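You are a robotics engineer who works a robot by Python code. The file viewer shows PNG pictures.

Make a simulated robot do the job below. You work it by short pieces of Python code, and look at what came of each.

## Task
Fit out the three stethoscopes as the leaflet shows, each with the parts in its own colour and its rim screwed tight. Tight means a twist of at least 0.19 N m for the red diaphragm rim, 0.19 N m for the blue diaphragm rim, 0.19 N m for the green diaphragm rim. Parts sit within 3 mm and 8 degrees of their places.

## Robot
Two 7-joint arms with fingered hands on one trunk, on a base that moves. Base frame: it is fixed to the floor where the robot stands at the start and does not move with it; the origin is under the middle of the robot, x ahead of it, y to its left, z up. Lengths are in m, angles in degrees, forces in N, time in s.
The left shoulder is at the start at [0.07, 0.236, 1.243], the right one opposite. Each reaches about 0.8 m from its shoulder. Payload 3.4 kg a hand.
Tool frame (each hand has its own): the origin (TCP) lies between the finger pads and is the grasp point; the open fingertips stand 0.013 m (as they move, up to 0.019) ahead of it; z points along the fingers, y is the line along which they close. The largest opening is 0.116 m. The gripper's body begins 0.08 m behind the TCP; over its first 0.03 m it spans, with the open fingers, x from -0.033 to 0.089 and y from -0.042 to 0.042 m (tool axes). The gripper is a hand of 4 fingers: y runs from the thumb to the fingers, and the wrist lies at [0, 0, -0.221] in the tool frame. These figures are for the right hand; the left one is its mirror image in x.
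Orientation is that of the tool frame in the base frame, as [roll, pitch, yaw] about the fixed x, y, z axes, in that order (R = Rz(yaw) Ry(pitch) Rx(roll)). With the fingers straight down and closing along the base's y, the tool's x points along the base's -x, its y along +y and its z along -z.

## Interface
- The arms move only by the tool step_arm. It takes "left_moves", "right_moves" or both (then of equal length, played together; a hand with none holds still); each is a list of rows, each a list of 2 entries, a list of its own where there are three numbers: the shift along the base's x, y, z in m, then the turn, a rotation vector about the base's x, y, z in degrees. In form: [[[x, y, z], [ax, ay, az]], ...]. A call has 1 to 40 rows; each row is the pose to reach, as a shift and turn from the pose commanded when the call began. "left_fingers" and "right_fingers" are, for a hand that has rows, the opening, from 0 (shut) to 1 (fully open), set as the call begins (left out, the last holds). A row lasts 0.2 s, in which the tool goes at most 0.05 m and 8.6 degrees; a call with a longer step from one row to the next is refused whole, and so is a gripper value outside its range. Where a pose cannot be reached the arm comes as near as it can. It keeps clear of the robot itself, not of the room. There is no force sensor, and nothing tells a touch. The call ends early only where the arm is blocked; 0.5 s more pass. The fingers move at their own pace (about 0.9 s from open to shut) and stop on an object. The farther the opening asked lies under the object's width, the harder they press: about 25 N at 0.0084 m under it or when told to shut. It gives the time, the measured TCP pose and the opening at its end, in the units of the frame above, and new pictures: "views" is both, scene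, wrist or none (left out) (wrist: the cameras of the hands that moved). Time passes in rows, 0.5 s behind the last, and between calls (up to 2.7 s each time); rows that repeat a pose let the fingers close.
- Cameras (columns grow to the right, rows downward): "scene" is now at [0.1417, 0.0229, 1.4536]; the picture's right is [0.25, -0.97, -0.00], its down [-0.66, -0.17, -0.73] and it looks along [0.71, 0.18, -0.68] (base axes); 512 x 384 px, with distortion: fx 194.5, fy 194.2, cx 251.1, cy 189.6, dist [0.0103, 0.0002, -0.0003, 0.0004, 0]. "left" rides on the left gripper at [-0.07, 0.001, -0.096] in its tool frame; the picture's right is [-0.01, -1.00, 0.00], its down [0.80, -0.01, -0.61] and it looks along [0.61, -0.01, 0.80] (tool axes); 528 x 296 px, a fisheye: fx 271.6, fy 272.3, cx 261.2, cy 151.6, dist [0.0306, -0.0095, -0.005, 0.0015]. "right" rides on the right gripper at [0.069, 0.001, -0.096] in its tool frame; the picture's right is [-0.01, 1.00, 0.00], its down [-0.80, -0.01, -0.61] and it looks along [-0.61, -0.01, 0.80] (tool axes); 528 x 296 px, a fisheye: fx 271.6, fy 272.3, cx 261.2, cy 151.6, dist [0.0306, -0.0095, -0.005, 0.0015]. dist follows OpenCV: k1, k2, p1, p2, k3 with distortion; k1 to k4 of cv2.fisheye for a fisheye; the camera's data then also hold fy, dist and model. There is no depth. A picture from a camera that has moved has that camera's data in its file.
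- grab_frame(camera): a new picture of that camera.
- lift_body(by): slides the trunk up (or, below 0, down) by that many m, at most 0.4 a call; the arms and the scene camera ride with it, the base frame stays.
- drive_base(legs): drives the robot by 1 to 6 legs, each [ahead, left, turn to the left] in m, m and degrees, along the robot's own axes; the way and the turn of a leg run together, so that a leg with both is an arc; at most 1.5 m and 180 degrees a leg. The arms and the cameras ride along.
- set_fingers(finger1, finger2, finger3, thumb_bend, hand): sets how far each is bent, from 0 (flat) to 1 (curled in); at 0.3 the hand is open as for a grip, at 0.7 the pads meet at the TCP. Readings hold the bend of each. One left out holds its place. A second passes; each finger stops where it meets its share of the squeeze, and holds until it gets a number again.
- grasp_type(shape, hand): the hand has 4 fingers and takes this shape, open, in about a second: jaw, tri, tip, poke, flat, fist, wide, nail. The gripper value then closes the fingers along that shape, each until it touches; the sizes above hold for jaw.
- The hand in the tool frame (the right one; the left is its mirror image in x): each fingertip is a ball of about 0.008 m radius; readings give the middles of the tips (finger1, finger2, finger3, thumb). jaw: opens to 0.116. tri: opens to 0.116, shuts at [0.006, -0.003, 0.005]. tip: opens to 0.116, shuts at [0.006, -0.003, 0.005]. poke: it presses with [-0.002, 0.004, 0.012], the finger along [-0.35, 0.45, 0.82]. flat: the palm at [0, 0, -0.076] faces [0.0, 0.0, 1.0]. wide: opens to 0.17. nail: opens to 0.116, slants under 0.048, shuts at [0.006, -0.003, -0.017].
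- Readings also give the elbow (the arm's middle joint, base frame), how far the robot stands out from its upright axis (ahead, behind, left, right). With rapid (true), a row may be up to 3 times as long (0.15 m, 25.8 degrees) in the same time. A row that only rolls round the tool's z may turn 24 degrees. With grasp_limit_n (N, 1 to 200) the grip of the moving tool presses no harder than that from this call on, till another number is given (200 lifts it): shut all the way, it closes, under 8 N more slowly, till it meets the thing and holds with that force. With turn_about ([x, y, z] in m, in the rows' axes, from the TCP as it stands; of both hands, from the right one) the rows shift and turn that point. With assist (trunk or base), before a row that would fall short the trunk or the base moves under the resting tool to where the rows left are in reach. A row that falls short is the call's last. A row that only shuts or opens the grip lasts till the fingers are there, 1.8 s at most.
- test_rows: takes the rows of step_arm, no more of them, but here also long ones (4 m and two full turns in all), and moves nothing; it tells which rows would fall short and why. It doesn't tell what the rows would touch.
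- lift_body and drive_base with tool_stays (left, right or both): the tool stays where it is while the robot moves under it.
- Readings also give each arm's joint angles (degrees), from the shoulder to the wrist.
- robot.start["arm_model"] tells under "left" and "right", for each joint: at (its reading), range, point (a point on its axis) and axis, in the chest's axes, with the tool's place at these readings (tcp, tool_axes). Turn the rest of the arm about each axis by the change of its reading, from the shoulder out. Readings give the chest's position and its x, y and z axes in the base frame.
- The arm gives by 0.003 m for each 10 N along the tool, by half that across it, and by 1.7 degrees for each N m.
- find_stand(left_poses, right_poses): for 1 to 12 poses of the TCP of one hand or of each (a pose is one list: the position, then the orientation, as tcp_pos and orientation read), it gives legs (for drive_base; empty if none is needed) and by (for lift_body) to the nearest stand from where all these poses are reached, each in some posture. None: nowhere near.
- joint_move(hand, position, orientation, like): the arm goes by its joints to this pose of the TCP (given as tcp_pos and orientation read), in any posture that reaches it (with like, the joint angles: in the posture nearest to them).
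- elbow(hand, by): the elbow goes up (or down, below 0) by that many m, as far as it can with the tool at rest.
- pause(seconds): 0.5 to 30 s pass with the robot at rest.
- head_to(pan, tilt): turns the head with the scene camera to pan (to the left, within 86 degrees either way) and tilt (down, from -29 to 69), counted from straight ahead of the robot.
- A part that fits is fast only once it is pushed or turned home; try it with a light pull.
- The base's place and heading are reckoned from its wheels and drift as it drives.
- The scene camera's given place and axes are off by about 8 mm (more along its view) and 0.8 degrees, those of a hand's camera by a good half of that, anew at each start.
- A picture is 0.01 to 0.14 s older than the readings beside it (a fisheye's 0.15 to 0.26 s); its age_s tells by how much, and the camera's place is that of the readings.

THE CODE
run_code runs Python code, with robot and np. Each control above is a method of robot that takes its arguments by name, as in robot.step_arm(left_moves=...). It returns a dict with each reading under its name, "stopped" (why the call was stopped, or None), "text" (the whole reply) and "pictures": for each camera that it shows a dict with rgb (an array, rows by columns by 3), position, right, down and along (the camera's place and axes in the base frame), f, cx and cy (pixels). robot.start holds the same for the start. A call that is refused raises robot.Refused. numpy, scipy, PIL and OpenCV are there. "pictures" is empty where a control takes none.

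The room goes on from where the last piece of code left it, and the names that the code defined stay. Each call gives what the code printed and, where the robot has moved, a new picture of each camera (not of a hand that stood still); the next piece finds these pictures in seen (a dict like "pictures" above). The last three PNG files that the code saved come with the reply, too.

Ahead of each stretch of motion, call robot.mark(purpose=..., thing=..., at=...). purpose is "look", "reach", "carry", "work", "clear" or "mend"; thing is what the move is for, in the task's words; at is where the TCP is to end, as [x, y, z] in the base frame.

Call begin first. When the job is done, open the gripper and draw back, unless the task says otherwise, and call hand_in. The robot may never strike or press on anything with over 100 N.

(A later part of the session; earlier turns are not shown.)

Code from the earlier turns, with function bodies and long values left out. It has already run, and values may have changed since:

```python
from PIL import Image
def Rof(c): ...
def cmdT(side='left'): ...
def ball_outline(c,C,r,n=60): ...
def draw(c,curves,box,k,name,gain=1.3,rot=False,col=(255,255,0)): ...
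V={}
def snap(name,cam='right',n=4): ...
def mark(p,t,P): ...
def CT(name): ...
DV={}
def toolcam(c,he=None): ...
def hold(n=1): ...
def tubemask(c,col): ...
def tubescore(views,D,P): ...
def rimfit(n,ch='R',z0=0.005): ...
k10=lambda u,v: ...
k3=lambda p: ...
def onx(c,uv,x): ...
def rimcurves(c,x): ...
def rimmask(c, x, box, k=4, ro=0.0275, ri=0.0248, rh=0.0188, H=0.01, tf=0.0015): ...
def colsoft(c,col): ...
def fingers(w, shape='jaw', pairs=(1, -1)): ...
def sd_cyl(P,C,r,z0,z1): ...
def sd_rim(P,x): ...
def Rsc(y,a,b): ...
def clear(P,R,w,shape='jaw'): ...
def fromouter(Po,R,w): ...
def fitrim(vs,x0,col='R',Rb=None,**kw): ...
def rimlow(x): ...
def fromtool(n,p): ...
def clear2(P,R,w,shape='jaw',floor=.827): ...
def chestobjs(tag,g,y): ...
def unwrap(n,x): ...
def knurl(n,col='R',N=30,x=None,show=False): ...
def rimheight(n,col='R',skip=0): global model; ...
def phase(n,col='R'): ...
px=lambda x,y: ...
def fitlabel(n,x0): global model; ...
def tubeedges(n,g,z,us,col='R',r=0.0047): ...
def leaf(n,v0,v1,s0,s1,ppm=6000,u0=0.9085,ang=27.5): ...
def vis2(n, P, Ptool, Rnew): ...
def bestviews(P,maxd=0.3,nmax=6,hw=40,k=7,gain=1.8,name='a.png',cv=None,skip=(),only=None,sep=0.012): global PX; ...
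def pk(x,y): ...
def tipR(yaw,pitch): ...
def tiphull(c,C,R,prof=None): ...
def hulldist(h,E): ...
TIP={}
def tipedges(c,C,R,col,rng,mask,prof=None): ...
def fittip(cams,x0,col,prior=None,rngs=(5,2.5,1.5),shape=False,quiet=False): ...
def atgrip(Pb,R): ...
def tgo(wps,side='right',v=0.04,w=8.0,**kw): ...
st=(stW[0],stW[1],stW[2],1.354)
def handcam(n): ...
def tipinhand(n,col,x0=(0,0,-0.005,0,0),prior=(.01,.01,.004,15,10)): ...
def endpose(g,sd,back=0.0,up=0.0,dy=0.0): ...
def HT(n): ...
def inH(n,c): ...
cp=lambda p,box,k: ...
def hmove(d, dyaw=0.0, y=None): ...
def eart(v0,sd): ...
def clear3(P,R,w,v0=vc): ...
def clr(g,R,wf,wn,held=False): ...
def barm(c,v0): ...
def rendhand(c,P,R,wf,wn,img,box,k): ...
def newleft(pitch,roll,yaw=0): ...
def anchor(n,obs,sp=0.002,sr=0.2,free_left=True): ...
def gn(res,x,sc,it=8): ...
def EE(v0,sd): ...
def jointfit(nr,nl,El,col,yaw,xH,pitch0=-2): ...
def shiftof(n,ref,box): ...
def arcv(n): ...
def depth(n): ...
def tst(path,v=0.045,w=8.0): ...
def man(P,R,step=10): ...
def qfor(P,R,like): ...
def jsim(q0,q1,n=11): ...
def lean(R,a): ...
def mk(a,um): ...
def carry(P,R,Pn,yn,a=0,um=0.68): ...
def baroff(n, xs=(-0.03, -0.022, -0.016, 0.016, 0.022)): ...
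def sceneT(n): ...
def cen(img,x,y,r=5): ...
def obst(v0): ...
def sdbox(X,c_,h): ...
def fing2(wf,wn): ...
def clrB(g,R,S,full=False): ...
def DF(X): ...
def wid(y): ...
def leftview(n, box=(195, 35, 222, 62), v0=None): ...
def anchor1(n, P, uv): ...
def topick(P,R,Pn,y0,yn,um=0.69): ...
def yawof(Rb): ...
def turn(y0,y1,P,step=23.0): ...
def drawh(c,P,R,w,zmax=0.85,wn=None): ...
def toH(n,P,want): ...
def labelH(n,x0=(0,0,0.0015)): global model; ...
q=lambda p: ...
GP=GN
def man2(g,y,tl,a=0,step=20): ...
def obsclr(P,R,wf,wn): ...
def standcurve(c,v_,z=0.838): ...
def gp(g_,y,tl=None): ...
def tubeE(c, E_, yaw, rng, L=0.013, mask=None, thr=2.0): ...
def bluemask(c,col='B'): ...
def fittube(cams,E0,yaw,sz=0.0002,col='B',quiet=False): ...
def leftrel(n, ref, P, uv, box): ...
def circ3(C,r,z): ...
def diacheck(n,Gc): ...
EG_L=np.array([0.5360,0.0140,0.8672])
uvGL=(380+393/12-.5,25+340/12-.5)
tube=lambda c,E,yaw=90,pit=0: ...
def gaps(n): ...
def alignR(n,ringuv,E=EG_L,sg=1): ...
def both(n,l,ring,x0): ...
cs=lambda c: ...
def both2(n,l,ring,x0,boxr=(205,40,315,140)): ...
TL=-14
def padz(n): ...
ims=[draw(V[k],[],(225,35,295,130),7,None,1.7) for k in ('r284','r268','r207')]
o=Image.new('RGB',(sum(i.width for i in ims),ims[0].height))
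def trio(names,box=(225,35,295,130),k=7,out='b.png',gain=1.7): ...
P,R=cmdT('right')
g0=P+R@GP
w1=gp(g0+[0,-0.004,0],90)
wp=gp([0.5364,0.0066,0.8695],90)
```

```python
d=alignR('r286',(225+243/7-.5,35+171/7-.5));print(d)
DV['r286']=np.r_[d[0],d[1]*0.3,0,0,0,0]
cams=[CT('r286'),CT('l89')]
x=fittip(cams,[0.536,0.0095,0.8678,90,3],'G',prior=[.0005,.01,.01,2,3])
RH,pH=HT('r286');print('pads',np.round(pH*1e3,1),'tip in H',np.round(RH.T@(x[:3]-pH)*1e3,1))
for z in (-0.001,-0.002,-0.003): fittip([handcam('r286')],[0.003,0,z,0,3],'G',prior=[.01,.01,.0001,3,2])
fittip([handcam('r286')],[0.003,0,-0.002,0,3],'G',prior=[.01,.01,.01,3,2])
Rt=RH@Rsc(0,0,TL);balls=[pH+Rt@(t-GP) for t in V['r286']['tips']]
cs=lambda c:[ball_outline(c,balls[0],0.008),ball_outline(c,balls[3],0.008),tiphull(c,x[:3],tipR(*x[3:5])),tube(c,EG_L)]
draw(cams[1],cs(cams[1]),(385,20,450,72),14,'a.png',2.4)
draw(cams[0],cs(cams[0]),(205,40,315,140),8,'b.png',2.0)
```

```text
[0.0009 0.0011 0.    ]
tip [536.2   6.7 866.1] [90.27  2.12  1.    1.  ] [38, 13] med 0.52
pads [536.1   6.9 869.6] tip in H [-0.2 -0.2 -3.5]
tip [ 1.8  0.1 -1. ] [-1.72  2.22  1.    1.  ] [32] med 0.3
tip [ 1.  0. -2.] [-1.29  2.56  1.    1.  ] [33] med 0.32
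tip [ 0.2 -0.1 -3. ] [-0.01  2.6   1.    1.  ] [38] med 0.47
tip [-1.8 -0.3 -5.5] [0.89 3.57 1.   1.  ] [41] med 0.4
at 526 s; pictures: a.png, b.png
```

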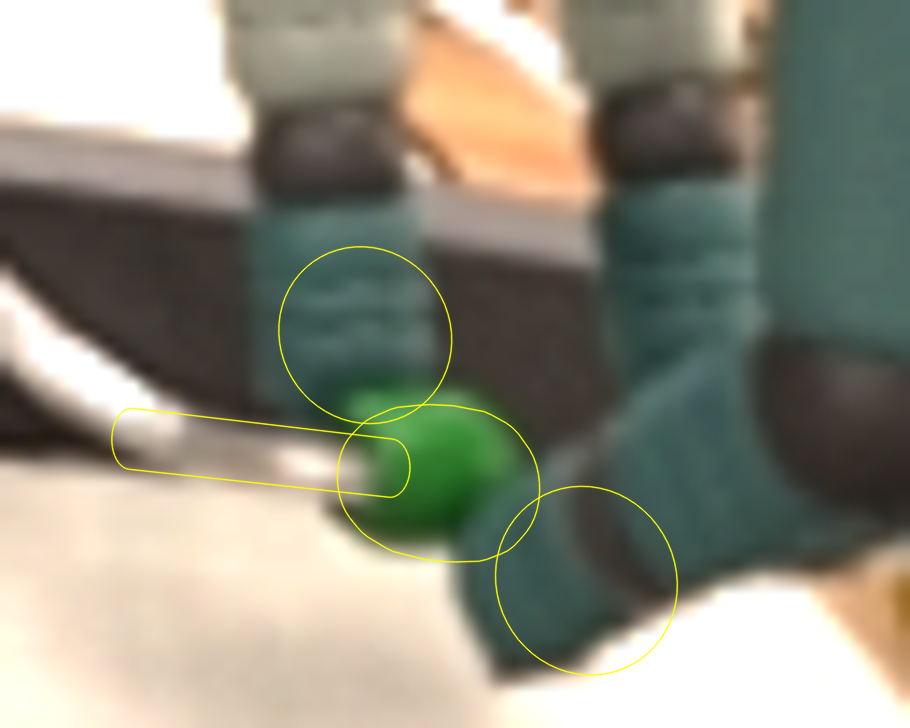

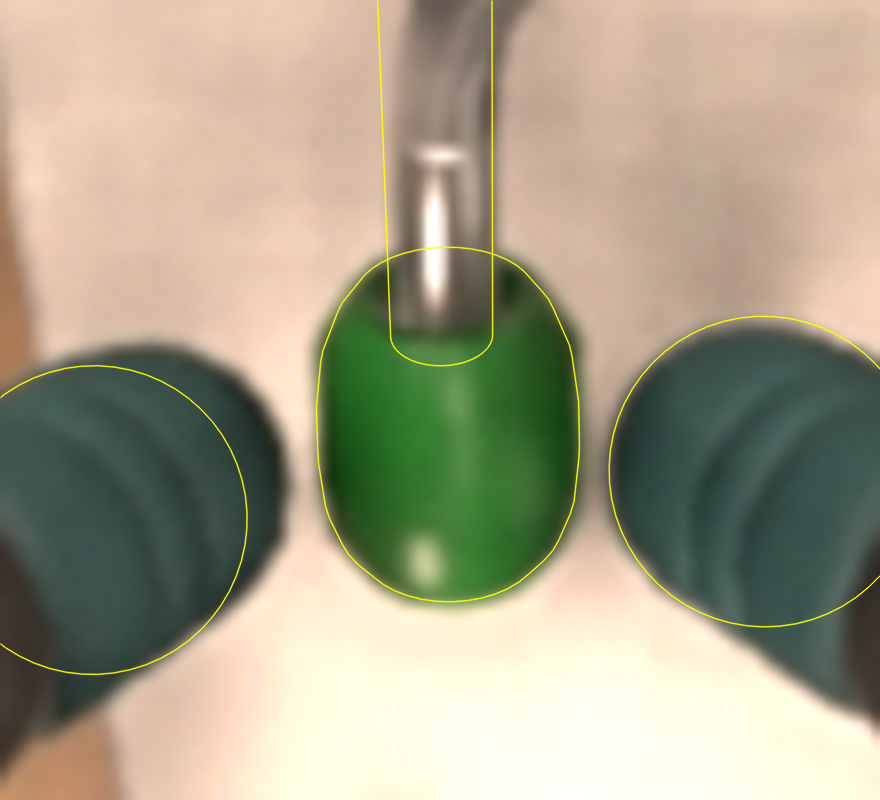

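```python
wp=hmove([-0.0036,0.0,-0.0012]);mark('mend','green ear tip',wp[0])
tgo([wp,wp],quiet=True)
tgo(hold(4),f=0.008/0.116,grasp_limit_n=4)
snap('r287');snap('l90','left')
print(leftrel('l90','l67',EG_L,uvGL,(228,10,300,60)))
padz('r287')
draw(CT('l90'),[tube(CT('l90'),EG_L)],(385,20,450,72),14,'a.png',2.4)
trio(('r287','r286','r208'))
for z in (0.001,0,-0.001): fittip([handcam('r287')],[0.005,0,z,0,3],'G',prior=[.01,.01,.0001,3,2])
```

```text
t 528.2 stopped None tcpT [ 0.5353 -0.0148  0.8766] err mm [-0.6 -0.6 -1.1] rot err [ 0.2  -0.19 -0.05] w 0.0095 q [-22.5, 52.6, -33.2, 129.3, 22.8, -92.1, 84.5] elb [ 0.493  -0.2481  1.181 ] chest [0.231  0.1083 1.3531]
[-0.8463 -2.5251]
r287 gap 9.2 z 4.3 3.3 pads [535.6   4.5 868.1] ballz 869.4 tilt -13.8
tip [ 5.5 -0.   1. ] [0.39 2.12 1.   1.  ] [23] med 0.46
tip [ 4.7 -0.1 -0. ] [0.82 2.51 1.   1.  ] [24] med 0.43
tip [ 3.9 -0.  -1. ] [0.24 2.85 1.   1.  ] [25] med 0.41
at 528 s; pictures: scene, right, a.png, b.png
```

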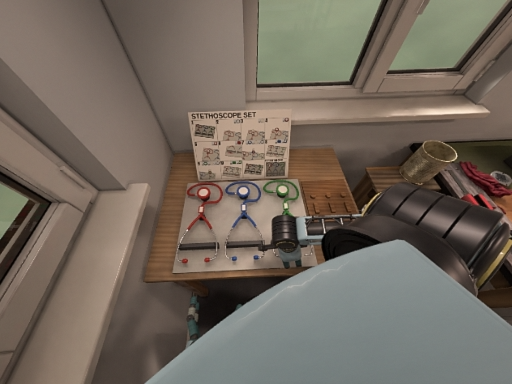

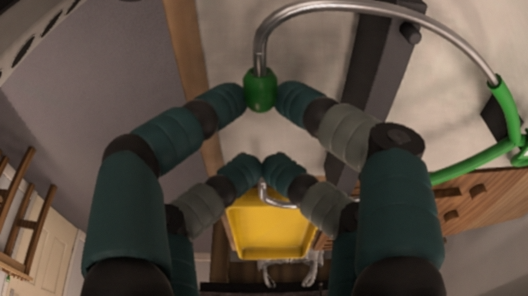

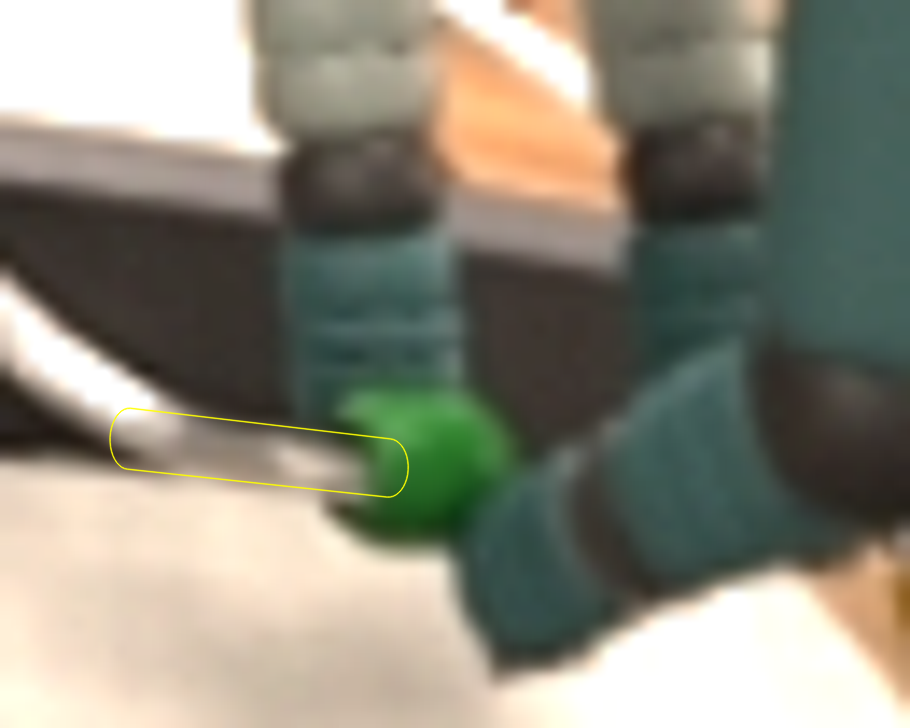

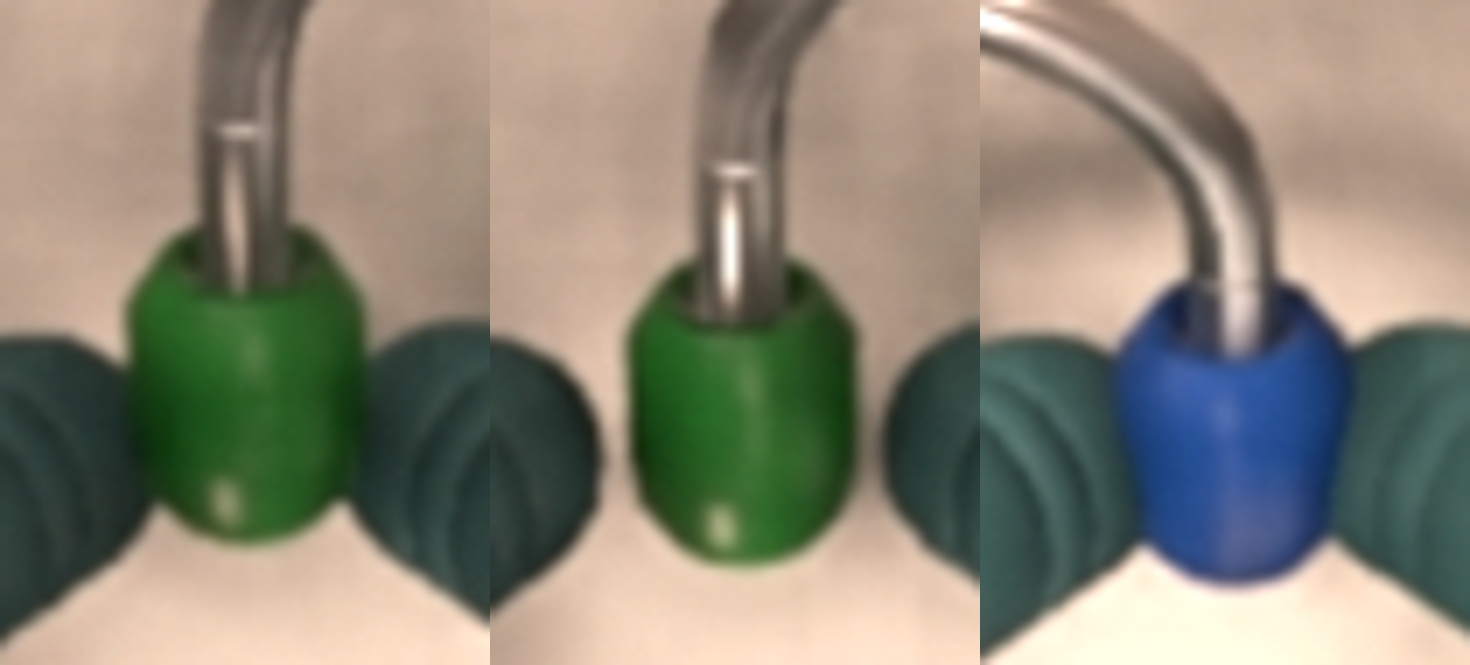

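```python
wp=hmove([0.0125,0,0.0003]);mark('work','green ear tip',wp[0])
tgo(hold(1)+[wp+(0.0022,)],f=0.002/0.116,grasp_limit_n=22)
snap('r288');snap('l91','left')
print(leftrel('l91','l67',EG_L,uvGL,(228,10,300,60)))
padz('r288')
draw(CT('l91'),[tube(CT('l91'),EG_L)],(385,20,450,72),14,'a.png',2.4)
trio(('r288','r208','r209'))
```

```text
t 530.1 stopped None tcpT [ 0.535  -0.0108  0.875 ] err mm [-0.9 -9.1 -3. ] rot err [-0.6  -0.39 -0.  ] w 0.0079 q [-20.5, 50.3, -34.7, 128.2, 21.8, -94.5, 84.2] elb [ 0.4895 -0.2372  1.171 ] chest [0.2298 0.1019 1.3537]
[-2.3404 -2.5007]
r288 gap 4.6 z 3.5 2.4 pads [537.1   7.1 864.4] ballz 866.6 tilt -14.6
at 530 s; pictures: scene, a.png, b.png
```

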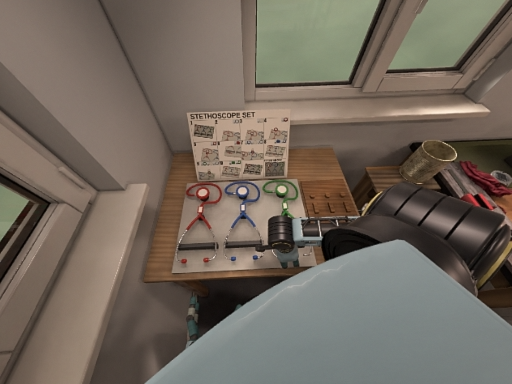

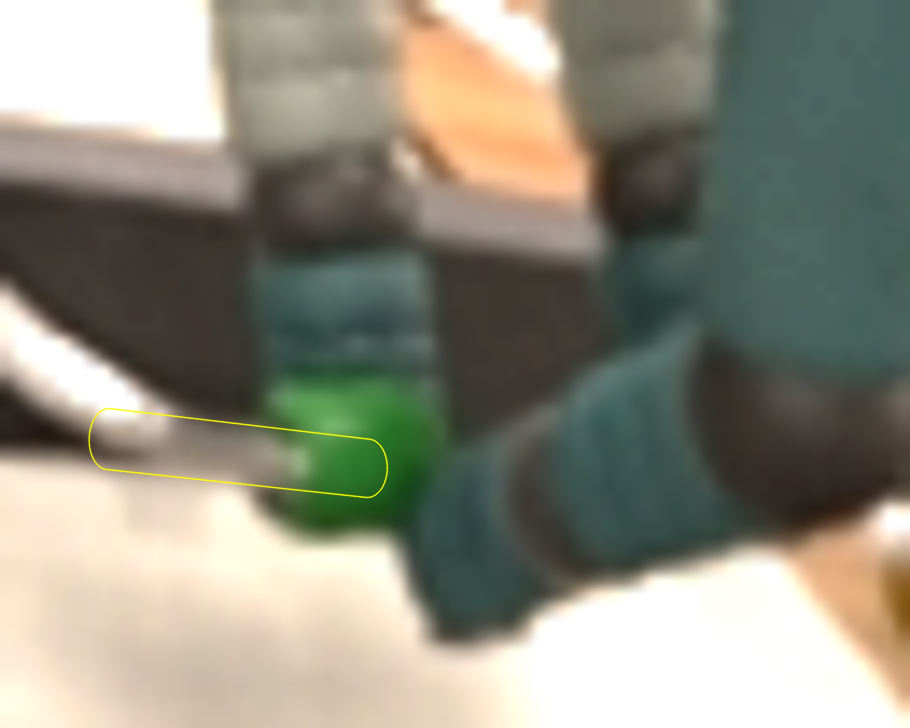

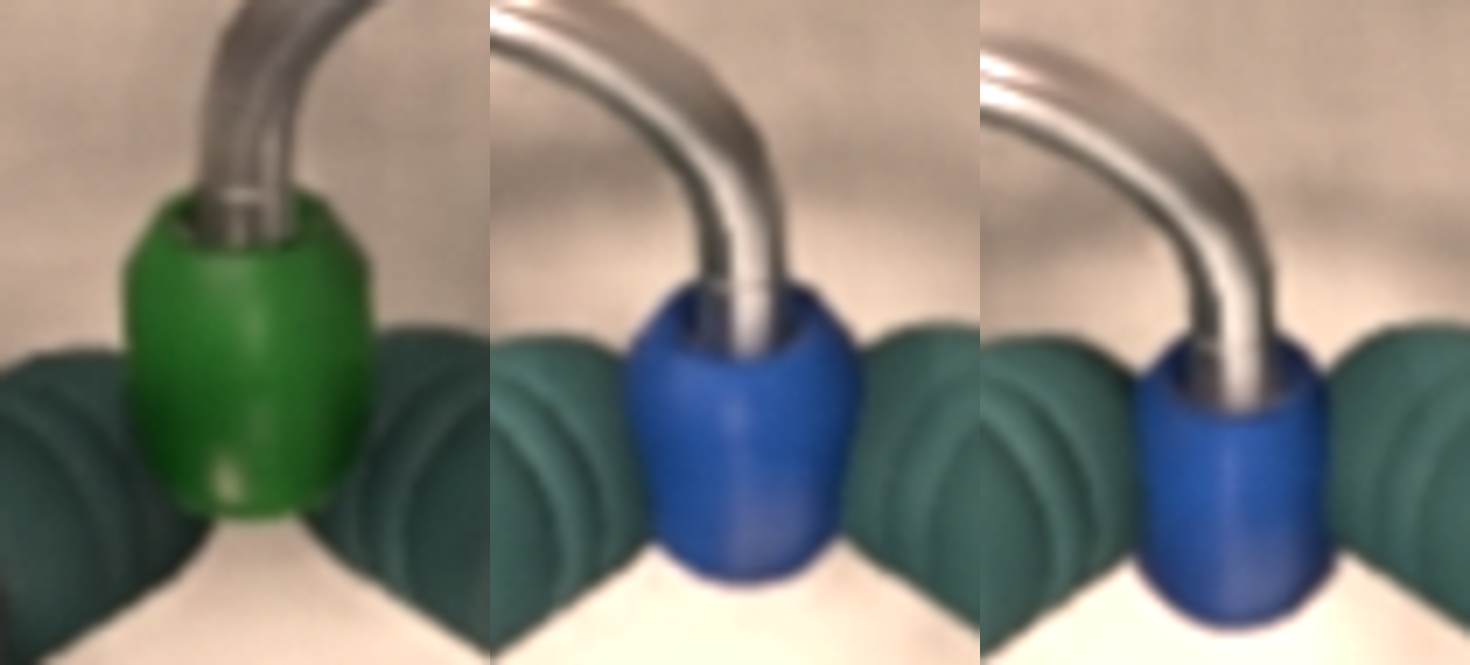

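```python
w1=hmove([-0.0085,0,0]);w2=hmove([-0.0095,0,0.028]);mark('clear','green ear tip',w2[0])
tgo([w1+(0.0045,)],quiet=True)
tgo(hold(1)+[w2+(0.014,)],f=0.024/0.116,grasp_limit_n=10)
snap('r289');snap('l92','left')
print(leftrel('l92','l67',EG_L,uvGL,(228,10,300,60)))
padz('r289')
draw(CT('l92'),[tube(CT('l92'),EG_L)],(385,20,475,80),12,'a.png',2.0)
trio(('r289','r211'),box=(215,0,305,100))
```

```text
t 532.7 stopped None tcpT [ 0.5353 -0.0105  0.9064] err mm [-0.6  0.8  0.4] rot err [ 0.2  -0.29 -0.03] w 0.0238 q [-23.1, 54.3, -30.8, 134.8, 25.1, -96.2, 85.7] elb [ 0.4993 -0.2537  1.1888] chest [0.2307 0.1079 1.3542]
[-0.8328 -2.536 ]
r289 gap 24.8 z 5.4 6.1 pads [535.9   7.1 896.7] ballz 896.0 tilt -13.8
at 533 s; pictures: scene, right, a.png, b.png
```

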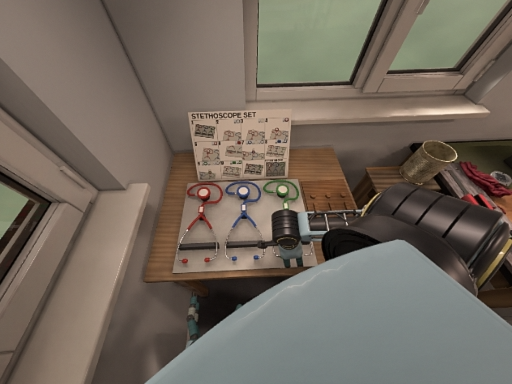

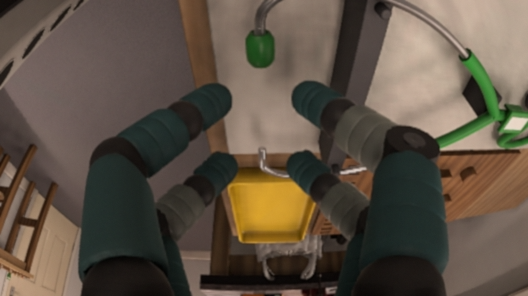

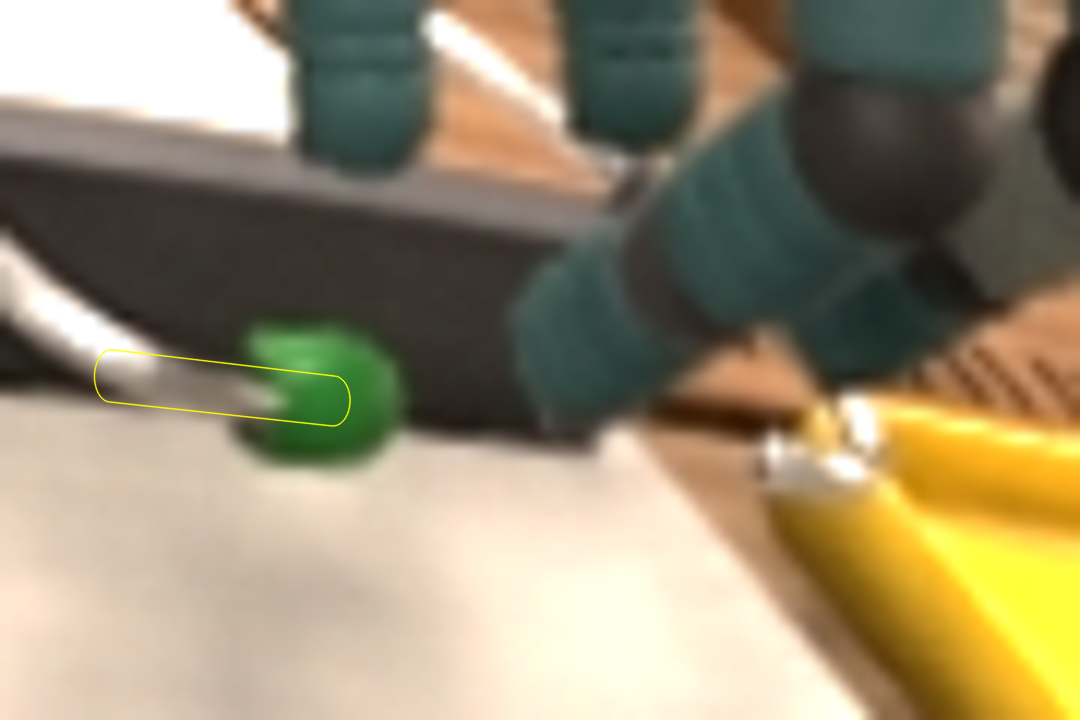

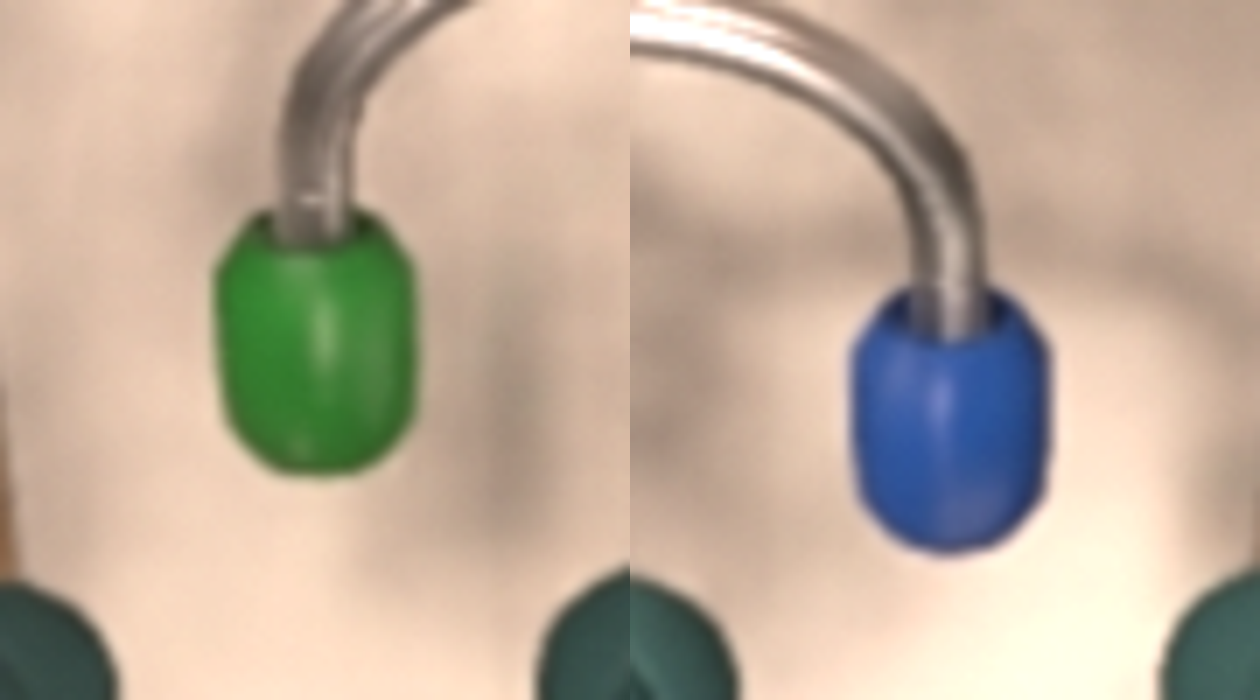

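```python
for i in list(range(180,212))+list(range(256,265)):
    n='r%d'%i
    if n in V and V[n].get('tips') is not None:
        t=V[n]['tips']*1e3;c=CT(n);tc=toolcam(V[n]);Rt=Rof(c).T@Rof(tc);g=c['position']+Rt@(GP-tc['position'])
        print(n,'gap %.1f'%(t[0,1]-t[3,1]-16),'z',t[0,2].round(1),t[3,2].round(1),'pads',np.round(g*1e3,1),'ballz %.1f'%((g+Rt@((t[0]+t[3])/2e3-GP))[2]*1e3),'tilt %.1f'%np.degrees(np.arcsin(Rt[2,0])),'yaw %.0f'%np.degrees(np.arctan2(Rt[1,0],Rt[0,0])))
print([ (j['range']) for j in robot.start['arm_model']['right']['joints']] if 'joints' in robot.start['arm_model']['right'] else robot.start['arm_model']['right'])
```

```text
r180 gap 24.5 z 5.8 5.1 pads [ 628.9 -144.9  856.2] ballz 855.9 tilt -27.0 yaw -3
r181 gap 18.3 z 5.4 3.8 pads [ 628.4 -144.2  838.7] ballz 839.0 tilt -27.1 yaw -3
r182 gap 11.6 z 6.1 5.3 pads [ 627.7 -144.6  837.3] ballz 836.6 tilt -26.9 yaw -3
r183 gap 11.6 z 6.1 5.3 pads [ 748.1 -159.   848.3] ballz 847.6 tilt -27.0 yaw -3
r184 gap 11.6 z 6.1 5.3 pads [ 747.3 -158.8  848.4] ballz 847.6 tilt -27.1 yaw -3
r185 gap 17.7 z 3.3 4.4 pads [ 746.  -159.4  844.7] ballz 845.8 tilt -13.8 yaw -4
r186 gap 9.1 z 4.3 4.1 pads [ 746.2 -156.7  845.7] ballz 846.4 tilt -14.0 yaw -4
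r187 gap 16.0 z 4.4 4.0 pads [ 746.1 -158.1  845.7] ballz 846.4 tilt -14.0 yaw -4
r188 gap 9.6 z 4.1 4.4 pads [ 746.1 -158.1  845.7] ballz 846.4 tilt -14.0 yaw -4
r189 gap 9.6 z 4.1 4.4 pads [534.8 161.4 881.7] ballz 882.4 tilt -13.6 yaw 90
r190 gap 9.6 z 4.1 4.4 pads [535.  164.7 866.7] ballz 867.4 tilt -13.7 yaw 90
r191 gap 10.4 z 4.1 2.9 pads [535.8 171.8 866.9] ballz 868.5 tilt -13.9 yaw 90
r192 gap 10.4 z 4.1 2.9 pads [536.9 174.6 869.5] ballz 871.0 tilt -13.8 yaw 90
r193 gap 7.7 z 3.6 2.9 pads [536.5 183.1 866.1] ballz 868.0 tilt -14.1 yaw 90
r194 gap 6.6 z 4.5 2.9 pads [536.5 185.2 866.9] ballz 868.3 tilt -14.2 yaw 90
r195 gap 9.3 z 3.9 4.7 pads [536.8 183.1 868.3] ballz 869.1 tilt -13.9 yaw 90
r196 gap 24.0 z 5.3 4.6 pads [536.9 177.9 893.3] ballz 893.5 tilt -13.8 yaw 90
r197 gap 24.0 z 5.3 4.6 pads [ 634.1 -305.3  857.1] ballz 857.5 tilt -27.1 yaw -3
r198 gap 15.0 z 5.0 3.6 pads [ 632.6 -304.3  839.4] ballz 840.3 tilt -27.1 yaw -4
r199 gap 11.8 z 4.8 5.8 pads [ 632.2 -305.1  837.7] ballz 837.7 tilt -27.1 yaw -4
r200 gap 11.8 z 4.8 5.8 pads [ 728.1 -224.5  850.6] ballz 850.6 tilt -27.4 yaw 0
r201 gap 15.7 z 5.2 4.4 pads [ 724.9 -223.6  845.6] ballz 845.9 tilt -14.1 yaw -1
r202 gap 10.3 z 4.0 4.0 pads [ 724.1 -224.7  845.9] ballz 847.1 tilt -14.2 yaw -1
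r203 gap 10.3 z 4.0 4.0 pads [ 694.1 -123.6  907.4] ballz 908.6 tilt -13.6 yaw -176
r204 gap 10.3 z 4.0 4.0 pads [535.7 129.6 881.5] ballz 882.6 tilt -14.0 yaw -90
r205 gap 10.3 z 4.0 4.0 pads [535.3 124.9 867.8] ballz 868.9 tilt -14.0 yaw -90
r206 gap 10.3 z 4.0 4.0 pads [535.  118.9 866.1] ballz 867.3 tilt -14.0 yaw -90
r207 gap 10.3 z 4.0 4.0 pads [536.2 117.7 867.2] ballz 868.3 tilt -14.0 yaw -90
r208 gap 8.8 z 4.2 4.1 pads [535.9 108.  865.6] ballz 866.5 tilt -14.4 yaw -90
r209 gap 8.8 z 4.2 4.1 pads [535.2 104.  866.6] ballz 867.4 tilt -14.3 yaw -90
r210 gap 10.1 z 4.3 5.1 pads [535.3 105.9 867.3] ballz 867.6 tilt -13.9 yaw -90
r211 gap 25.0 z 5.9 4.9 pads [536.  110.3 893.8] ballz 893.5 tilt -14.0 yaw -90
r256 gap 25.7 z 5.0 4.0 pads [ 632.5 -273.4  856.6] ballz 857.2 tilt -27.1 yaw 0
r257 gap 15.2 z 5.2 5.4 pads [ 630.5 -272.8  837.4] ballz 837.0 tilt -27.1 yaw 0
r258 gap 15.2 z 5.2 5.4 pads [ 630.6 -272.8  837.4] ballz 837.1 tilt -27.1 yaw 0
r259 gap 11.2 z 3.6 4.8 pads [ 630.4 -272.9  836.7] ballz 837.8 tilt -27.1 yaw 0
r260 gap 11.2 z 3.6 4.8 pads [ 630.4 -272.9  836.7] ballz 837.8 tilt -27.1 yaw 0
r261 gap 11.2 z 3.6 4.8 pads [ 725.9 -223.8  850.3] ballz 851.4 tilt -27.1 yaw 1
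r262 gap 16.7 z 4.4 3.7 pads [ 725.8 -224.7  844.8] ballz 845.9 tilt -14.1 yaw 1
r263 gap 9.6 z 3.9 4.2 pads [ 725.3 -224.8  845. ] ballz 846.0 tilt -14.1 yaw 1
r264 gap 9.5 z 4.0 4.3 pads [534.7  -6.7 882.3] ballz 883.2 tilt -13.8 yaw 90
{'at': [-24.46, 139.89, 41.32, 122.53, -48.78, 71.73, 144.46], 'range': [[-66.0, 170.0], [-23.0, 147.0], [-147.0, 147.0], [2.0, 144.0], [-164.0, 164.0], [-115.0, 115.0], [-172.0, 172.0]], 'point': [[0.0667, -0.1692, 0.0003], [0.0667, -0.2361, 0.0003], [0.0925, -0.289, 0.0574], [0.1774, -0.3979, 0.1931], [0.2523, -0.3307, 0.1812], [0.3669, -0.1713, 0.1175], [0.3672, -0.1712, 0.0625]], 'axis': [[0.0, -1.0, 0.0], [-0.9113, 0.0, 0.4117], [0.3149, -0.6443, 0.697], [-0.4025, 0.5744, 0.7128], [0.5554, 0.7722, -0.3087], [-0.8126, 0.5829, -0.004], [0.0062, 0.0019, -1.0]], 'slides': [False, False, False, False, False, False, False], 'tcp': [0.3683, -0.1709, -0.1039], 'tool_axes': [[-1.0, 0.002, -0.0062], [0.0019, 1.0, 0.0019], [0.0062, 0.0019, -1.0]]}
at 533 s; pictures: none, as the robot has not moved
```

```python
print(st)
for g in ([0.5355,-0.0395,0.882],[0.5355,-0.050,0.868],[0.5355,-0.065,0.868],[0.5355,-0.055,0.896]):
    for tl in (-14,-8): man2(np.array(g),270,tl,step=10)
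man2(np.array([0.727,-0.2255,0.846]),0,-14)
```

```text
(np.float64(0.2312632677111676), np.float64(0.11061980386690637), 33.3, 1.354)
[ 0.536 -0.04   0.882] 270 -14
  ph -140 [-61.  97. -13. 135.  14. -31. -59.] margin 5 elbow [ 0.6  -0.26  1.34]
  ph -130 [  76.   93. -146.  135.   22.  -34.  -75.] margin 1 elbow [ 0.56 -0.28  1.33]
  ph -80 [ -64.   40.   10.  135.   37.  -58. -128.] margin 2 elbow [ 0.37 -0.3   1.24]
  ph -70 [ -62.   31.   12.  135.   36.  -63. -136.] margin 4 elbow [ 0.34 -0.28  1.22]
  ph -60 [ -60.   22.   14.  135.   35.  -68. -144.] margin 6 elbow [ 0.31 -0.25  1.2 ]
  ph -50 [ -57.   12.   16.  135.   33.  -73. -152.] margin 9 elbow [ 0.28 -0.22  1.19]
  ph -40 [ -54.    3.   18.  135.   30.  -77. -160.] margin 9 elbow [ 0.26 -0.18  1.17]
  ph -30 [ -51.   -6.   21.  135.   27.  -82. -168.] margin 4 elbow [ 0.24 -0.14  1.16]
[ 0.536 -0.04   0.882] 270 -8
  ph -120 [-13.  87. -55. 136.  26. -44. -75.] margin 8 elbow [ 0.57 -0.27  1.32]
  ph -120 [167.  93. 125. 136.  26. -44. -75.] margin 3 elbow [ 0.57 -0.27  1.32]
  ph -110 [-56.  79.  -9. 136.  29. -48. -86.] margin 8 elbow [ 0.54 -0.29  1.3 ]
  ph -100 [-60.  69.  -3. 136.  31. -53. -96.] margin 6 elbow [ 0.5  -0.3   1.28]
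  ph -90 [ -60.   60.    0.  136.   31.  -57. -105.] margin 6 elbow [ 0.46 -0.31  1.26]
  ph -80 [ -60.   50.    3.  136.   31.  -62. -114.] margin 6 elbow [ 0.42 -0.3   1.24]
  ph -70 [ -59.   40.    5.  136.   30.  -66. -123.] margin 7 elbow [ 0.38 -0.29  1.22]
  ph -60 [ -57.   31.    7.  136.   28.  -71. -131.] margin 8 elbow [ 0.34 -0.27  1.2 ]
  ph -50 [ -56.   21.    9.  136.   26.  -75. -139.] margin 8 elbow [ 0.31 -0.24  1.19]
  ph -40 [ -54.   12.   12.  136.   23.  -78. -147.] margin 8 elbow [ 0.28 -0.21  1.18]
  ph -30 [ -52.    3.   14.  136.   20.  -82. -156.] margin 8 elbow [ 0.26 -0.17  1.16]
  ph -20 [ -49.   -7.   17.  136.   16.  -84. -164.] margin 8 elbow [ 0.25 -0.13  1.16]
[ 0.536 -0.05   0.868] 270 -14
  ph -140 [-62.  93. -12. 132.  15. -30. -65.] margin 4 elbow [ 0.58 -0.27  1.33]
  ph -90 [ -66.   45.    9.  132.   38.  -52. -126.] margin 0 elbow [ 0.39 -0.3   1.25]
  ph -80 [ -64.   36.   11.  132.   38.  -57. -134.] margin 2 elbow [ 0.36 -0.29  1.23]
  ph -70 [ -61.   27.   13.  132.   37.  -62. -142.] margin 5 elbow [ 0.32 -0.27  1.21]
  ph -60 [ -59.   18.   15.  132.   35.  -67. -150.] margin 7 elbow [ 0.29 -0.24  1.2 ]
  ph -50 [ -56.    9.   18.  132.   33.  -72. -157.] margin 10 elbow [ 0.27 -0.21  1.18]
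  ph -40 [ -53.   -0.   21.  132.   30.  -77. -165.] margin 7 elbow [ 0.25 -0.17  1.17]
[ 0.536 -0.05   0.868] 270 -8
  ph -130 [  69.   86. -140.  133.   22.  -40.  -69.] margin 7 elbow [ 0.59 -0.26  1.32]
  ph -120 [-46.  83. -22. 133.  26. -43. -81.] margin 11 elbow [ 0.55 -0.28  1.3 ]
  ph -110 [-58.  74.  -7. 133.  29. -47. -92.] margin 8 elbow [ 0.52 -0.3   1.29]
  ph -100 [ -61.   64.   -2.  133.   31.  -52. -102.] margin 5 elbow [ 0.48 -0.3   1.27]
  ph -90 [ -61.   55.    1.  133.   31.  -56. -111.] margin 5 elbow [ 0.44 -0.3   1.25]
  ph -80 [ -60.   45.    4.  133.   31.  -61. -120.] margin 6 elbow [ 0.4  -0.3   1.23]
  ph -70 [ -59.   36.    6.  133.   30.  -65. -128.] margin 7 elbow [ 0.36 -0.28  1.22]
  ph -60 [ -58.   27.    9.  133.   28.  -69. -136.] margin 8 elbow [ 0.33 -0.26  1.2 ]
  ph -50 [ -56.   17.   11.  133.   26.  -73. -145.] margin 10 elbow [ 0.3  -0.23  1.18]
  ph -40 [ -54.    8.   14.  133.   23.  -77. -153.] margin 11 elbow [ 0.27 -0.2   1.17]
  ph -30 [ -51.   -1.   17.  133.   20.  -80. -161.] margin 11 elbow [ 0.25 -0.16  1.16]
  ph -20 [ -48.  -10.   20.  133.   16.  -83. -169.] margin 3 elbow [ 0.24 -0.12  1.15]
[ 0.536 -0.065  0.868] 270 -14
  ph -150 [-52.  97. -25. 131.   9. -26. -57.] margin 13 elbow [ 0.59 -0.26  1.35]
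  ph -140 [  67.   94. -141.  131.   20.  -29.  -75.] margin 6 elbow [ 0.56 -0.29  1.33]
  ph -80 [ -65.   31.   15.  131.   40.  -58. -141.] margin 1 elbow [ 0.33 -0.28  1.23]
  ph -70 [ -62.   22.   17.  131.   39.  -64. -149.] margin 4 elbow [ 0.3  -0.26  1.21]
  ph -60 [ -59.   13.   19.  131.   37.  -69. -156.] margin 7 elbow [ 0.28 -0.22  1.19]
  ph -50 [ -56.    4.   22.  131.   34.  -74. -164.] margin 8 elbow [ 0.26 -0.19  1.18]
  ph -40 [ -52.   -5.   25.  131.   31.  -79. -171.] margin 1 elbow [ 0.24 -0.15  1.17]
[ 0.536 -0.065  0.868] 270 -8
  ph -130 [-66.  87.  -5. 132.  24. -39. -77.] margin 0 elbow [ 0.56 -0.28  1.32]
  ph -90 [ -65.   49.    7.  132.   33.  -57. -119.] margin 1 elbow [ 0.41 -0.31  1.25]
  ph -80 [ -63.   39.    9.  132.   32.  -61. -127.] margin 3 elbow [ 0.37 -0.29  1.23]
  ph -70 [ -61.   30.   11.  132.   31.  -66. -136.] margin 5 elbow [ 0.34 -0.27  1.22]
  ph -60 [ -59.   21.   13.  132.   29.  -70. -144.] margin 7 elbow [ 0.3  -0.25  1.2 ]
  ph -50 [ -56.   12.   15.  132.   27.  -74. -152.] margin 10 elbow [ 0.28 -0.22  1.18]
  ph -40 [ -54.    2.   18.  132.   24.  -78. -160.] margin 12 elbow [ 0.26 -0.18  1.17]
  ph -30 [ -50.   -6.   21.  132.   20.  -81. -168.] margin 4 elbow [ 0.24 -0.14  1.16]
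[ 0.536 -0.055  0.896] 270 -14
  ph -170 [-65. 120. -18. 137. -16. -29. -14.] margin 1 elbow [ 0.66 -0.18  1.39]
  ph -160 [-57. 111. -22. 137.  -4. -27. -33.] margin 7 elbow [ 0.63 -0.22  1.38]
  ph -150 [138.  77. 146. 137.   8. -28. -52.] margin 1 elbow [ 0.6  -0.25  1.37]
  ph -150 [-42. 103. -34. 137.   8. -28. -52.] margin 7 elbow [ 0.6  -0.25  1.37]
  ph -140 [  8.  97. -80. 137.  20. -30. -70.] margin 7 elbow [ 0.57 -0.28  1.36]
  ph -130 [  71.  101. -140.  137.   28.  -33.  -85.] margin 7 elbow [ 0.53 -0.3   1.34]
  ph -70 [ -65.   25.   18.  137.   39.  -66. -143.] margin 1 elbow [ 0.31 -0.27  1.22]
  ph -60 [ -61.   16.   19.  137.   37.  -72. -151.] margin 5 elbow [ 0.28 -0.24  1.21]
  ph -50 [ -58.    7.   21.  137.   35.  -77. -158.] margin 7 elbow [ 0.26 -0.2   1.19]
  ph -40 [ -54.   -2.   24.  137.   31.  -82. -166.] margin 6 elbow [ 0.24 -0.16  1.17]
[ 0.536 -0.055  0.896] 270 -8
  ph -150 [-63. 111. -12. 138.  12. -35. -45.] margin 3 elbow [ 0.64 -0.21  1.37]
  ph -140 [-55. 102. -17. 138.  19. -37. -59.] margin 6 elbow [ 0.61 -0.25  1.36]
  ph -130 [ -6.  94. -63. 138.  25. -40. -73.] margin 6 elbow [ 0.58 -0.27  1.34]
  ph -80 [ -65.   44.   11.  138.   33.  -64. -122.] margin 1 elbow [ 0.38 -0.3   1.25]
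  ph -70 [ -63.   34.   12.  138.   32.  -69. -130.] margin 3 elbow [ 0.35 -0.28  1.23]
  ph -60 [ -61.   25.   13.  138.   30.  -73. -138.] margin 5 elbow [ 0.32 -0.26  1.21]
  ph -50 [ -58.   15.   15.  138.   28.  -77. -146.] margin 6 elbow [ 0.29 -0.23  1.19]
  ph -40 [ -55.    6.   17.  138.   25.  -81. -154.] margin 6 elbow [ 0.26 -0.19  1.18]
  ph -30 [ -52.   -3.   19.  138.   21.  -85. -162.] margin 6 elbow [ 0.25 -0.16  1.17]
  ph -20 [ -49.  -12.   22.  138.   17.  -88. -171.] margin 1 elbow [ 0.24 -0.11  1.16]
[ 0.727 -0.226  0.846] 0 -14
  ph -140 [  72.   85. -131.   79.  111.  -46.  105.] margin 16 elbow [ 0.6  -0.26  1.32]
  ph -120 [-32.  79. -13.  79.  93. -58. 108.] margin 34 elbow [ 0.56 -0.28  1.29]
  ph -100 [-35.  65.   5.  79.  78. -70. 107.] margin 31 elbow [ 0.52 -0.28  1.25]
  ph -80 [-30.  52.  16.  79.  63. -81. 103.] margin 34 elbow [ 0.49 -0.27  1.2 ]
  ph -60 [-23.  40.  26.  79.  47. -91.  96.] margin 24 elbow [ 0.47 -0.23  1.16]
  ph -40 [-15.  28.  36.  79.  31. -99.  86.] margin 16 elbow [ 0.46 -0.19  1.12]
  ph -20 [  -5.   18.   47.   79.   12. -103.   75.] margin 12 elbow [ 0.47 -0.14  1.1 ]
  ph 0 [   6.   10.   60.   79.   -6. -104.   62.] margin 11 elbow [ 0.49 -0.09  1.09]
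  ph 20 [  18.    5.   73.   79.  -25. -100.   50.] margin 15 elbow [ 0.52 -0.04  1.1 ]
  ph 40 [ 31.   2.  87.  79. -42. -94.  40.] margin 21 elbow [ 0.56 -0.01  1.12]
  ph 60 [ 45.   3. 101.  79. -58. -84.  33.] margin 26 elbow [0.6  0.02 1.16]
  ph 80 [ 57.   8. 115.  79. -73. -73.  27.] margin 31 elbow [0.63 0.02 1.2 ]
  ph 100 [ 69.  15. 128.  79. -88. -61.  25.] margin 19 elbow [0.66 0.   1.25]
  ph 120 [  79.   24.  139.   79. -105.  -49.   27.] margin 8 elbow [ 0.68 -0.03  1.29]
at 533 s; pictures: none, as the robot has not moved
```

```python
TL=-27
path=[gp([0.575,-0.085,0.897],45,-20),gp([0.622,-0.180,0.880],6,-26),gp([0.6316,-0.2089,0.857],-4,-27)]
print(tst(path))
mark('reach','green ear tip',path[-1][0])
tgo(path,v=0.045,w=8.5,ease=1)
snap('r290');padz('r290')
x=fittip([CT('r290')],TIP['G1'][:5],'G',prior=[.01,.01,.0003,10,1])
c=CT('r290');draw(c,[tiphull(c,x[:3],tipR(*x[3:5]))],(205,20,315,140),8,'a.png',1.5)
RH,pH=HT('r290');print(np.round(RH.T@(x[:3]-pH)*1e3,1))
```

```text
(13, 'every row is in reach')
t 535.7 stopped None tcpT [ 0.6171 -0.2074  0.8681] err mm [ 0.1 -0.  -2. ] rot err [ 0.1   0.09 -0.05] w 0.0238 q [-41.7, 48.1, 21.2, 91.4, 66.4, -91.2, 110.9] elb [ 0.4545 -0.2789  1.2051] chest [0.2315 0.1054 1.3519]
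r290 gap 24.8 z 5.4 6.1 pads [ 631.8 -208.6  854.4] ballz 853.8 tilt -27.1
tip [ 633.4 -210.4  833.6] [-2.79 -1.08  1.    1.  ] [48] med 0.4
[  1.7  -1.7 -20.8]
at 536 s; pictures: scene, right, a.png
```

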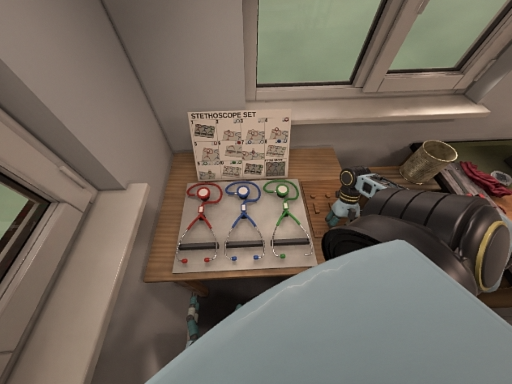

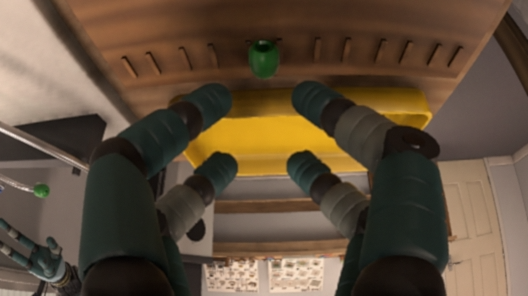

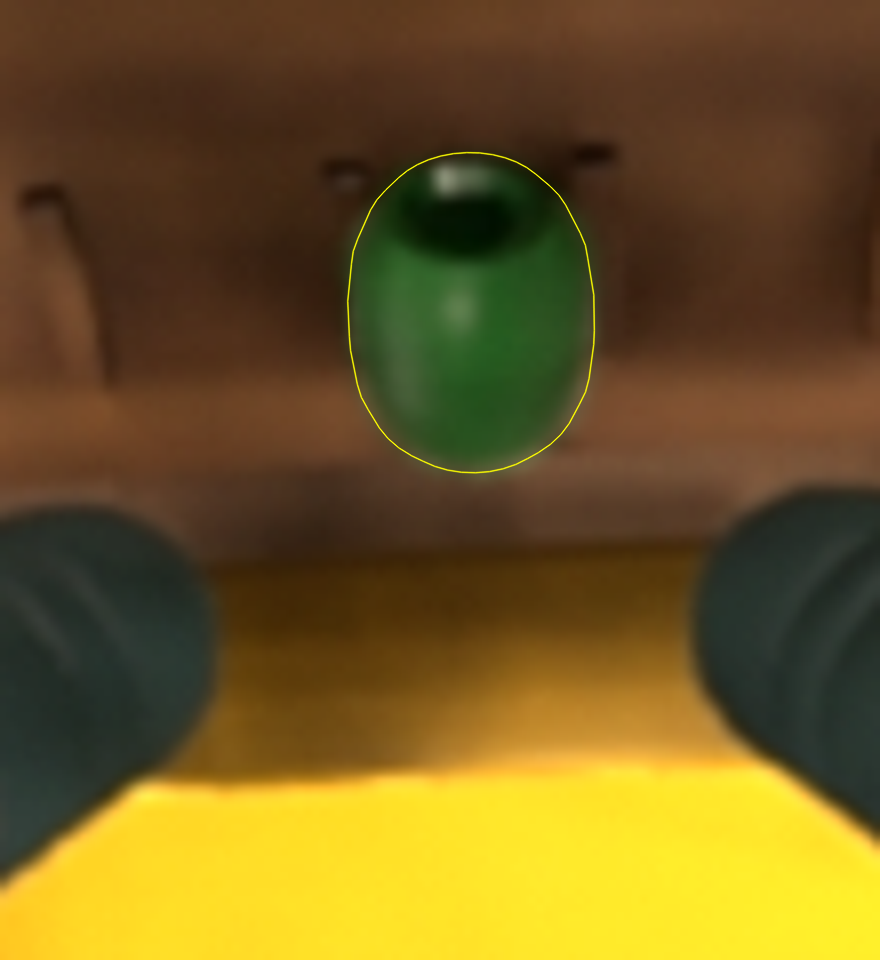

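```python
wp=hmove([0.0006,-0.0015,-0.0182],dyaw=1.0);mark('reach','green ear tip',wp[0])
tgo([wp+(0.009,)],f=0.017/0.116,grasp_limit_n=6,ease=1)
snap('r291');padz('r291')
x=fittip([CT('r291')],x[:5],'G',prior=[.01,.01,.0003,10,1])
c=CT('r291');draw(c,[tiphull(c,x[:3],tipR(*x[3:5]))],(205,20,315,140),8,'a.png',1.5)
RH,pH=HT('r291');print(np.round(RH.T@(x[:3]-pH)*1e3,1))
trio(('r291','r257','r198'))
```

```text
t 537.2 stopped None tcpT [ 0.6179 -0.2074  0.8517] err mm [ 0.4  1.8 -0.2] rot err [0.01 0.1  0.  ] w 0.0189 q [-39.0, 48.6, 17.0, 87.6, 65.9, -88.6, 109.2] elb [ 0.4604 -0.2728  1.1994] chest [0.2314 0.1056 1.3522]
r291 gap 16.6 z 5.0 4.3 pads [ 632.2 -209.7  837. ] ballz 837.4 tilt -27.1
tip [ 632.1 -209.   833.5] [-2.5  -1.08  1.    1.  ] [48] med 0.31
[-0.2  0.7 -3.5]
at 537 s; pictures: scene, right, a.png, b.png
```

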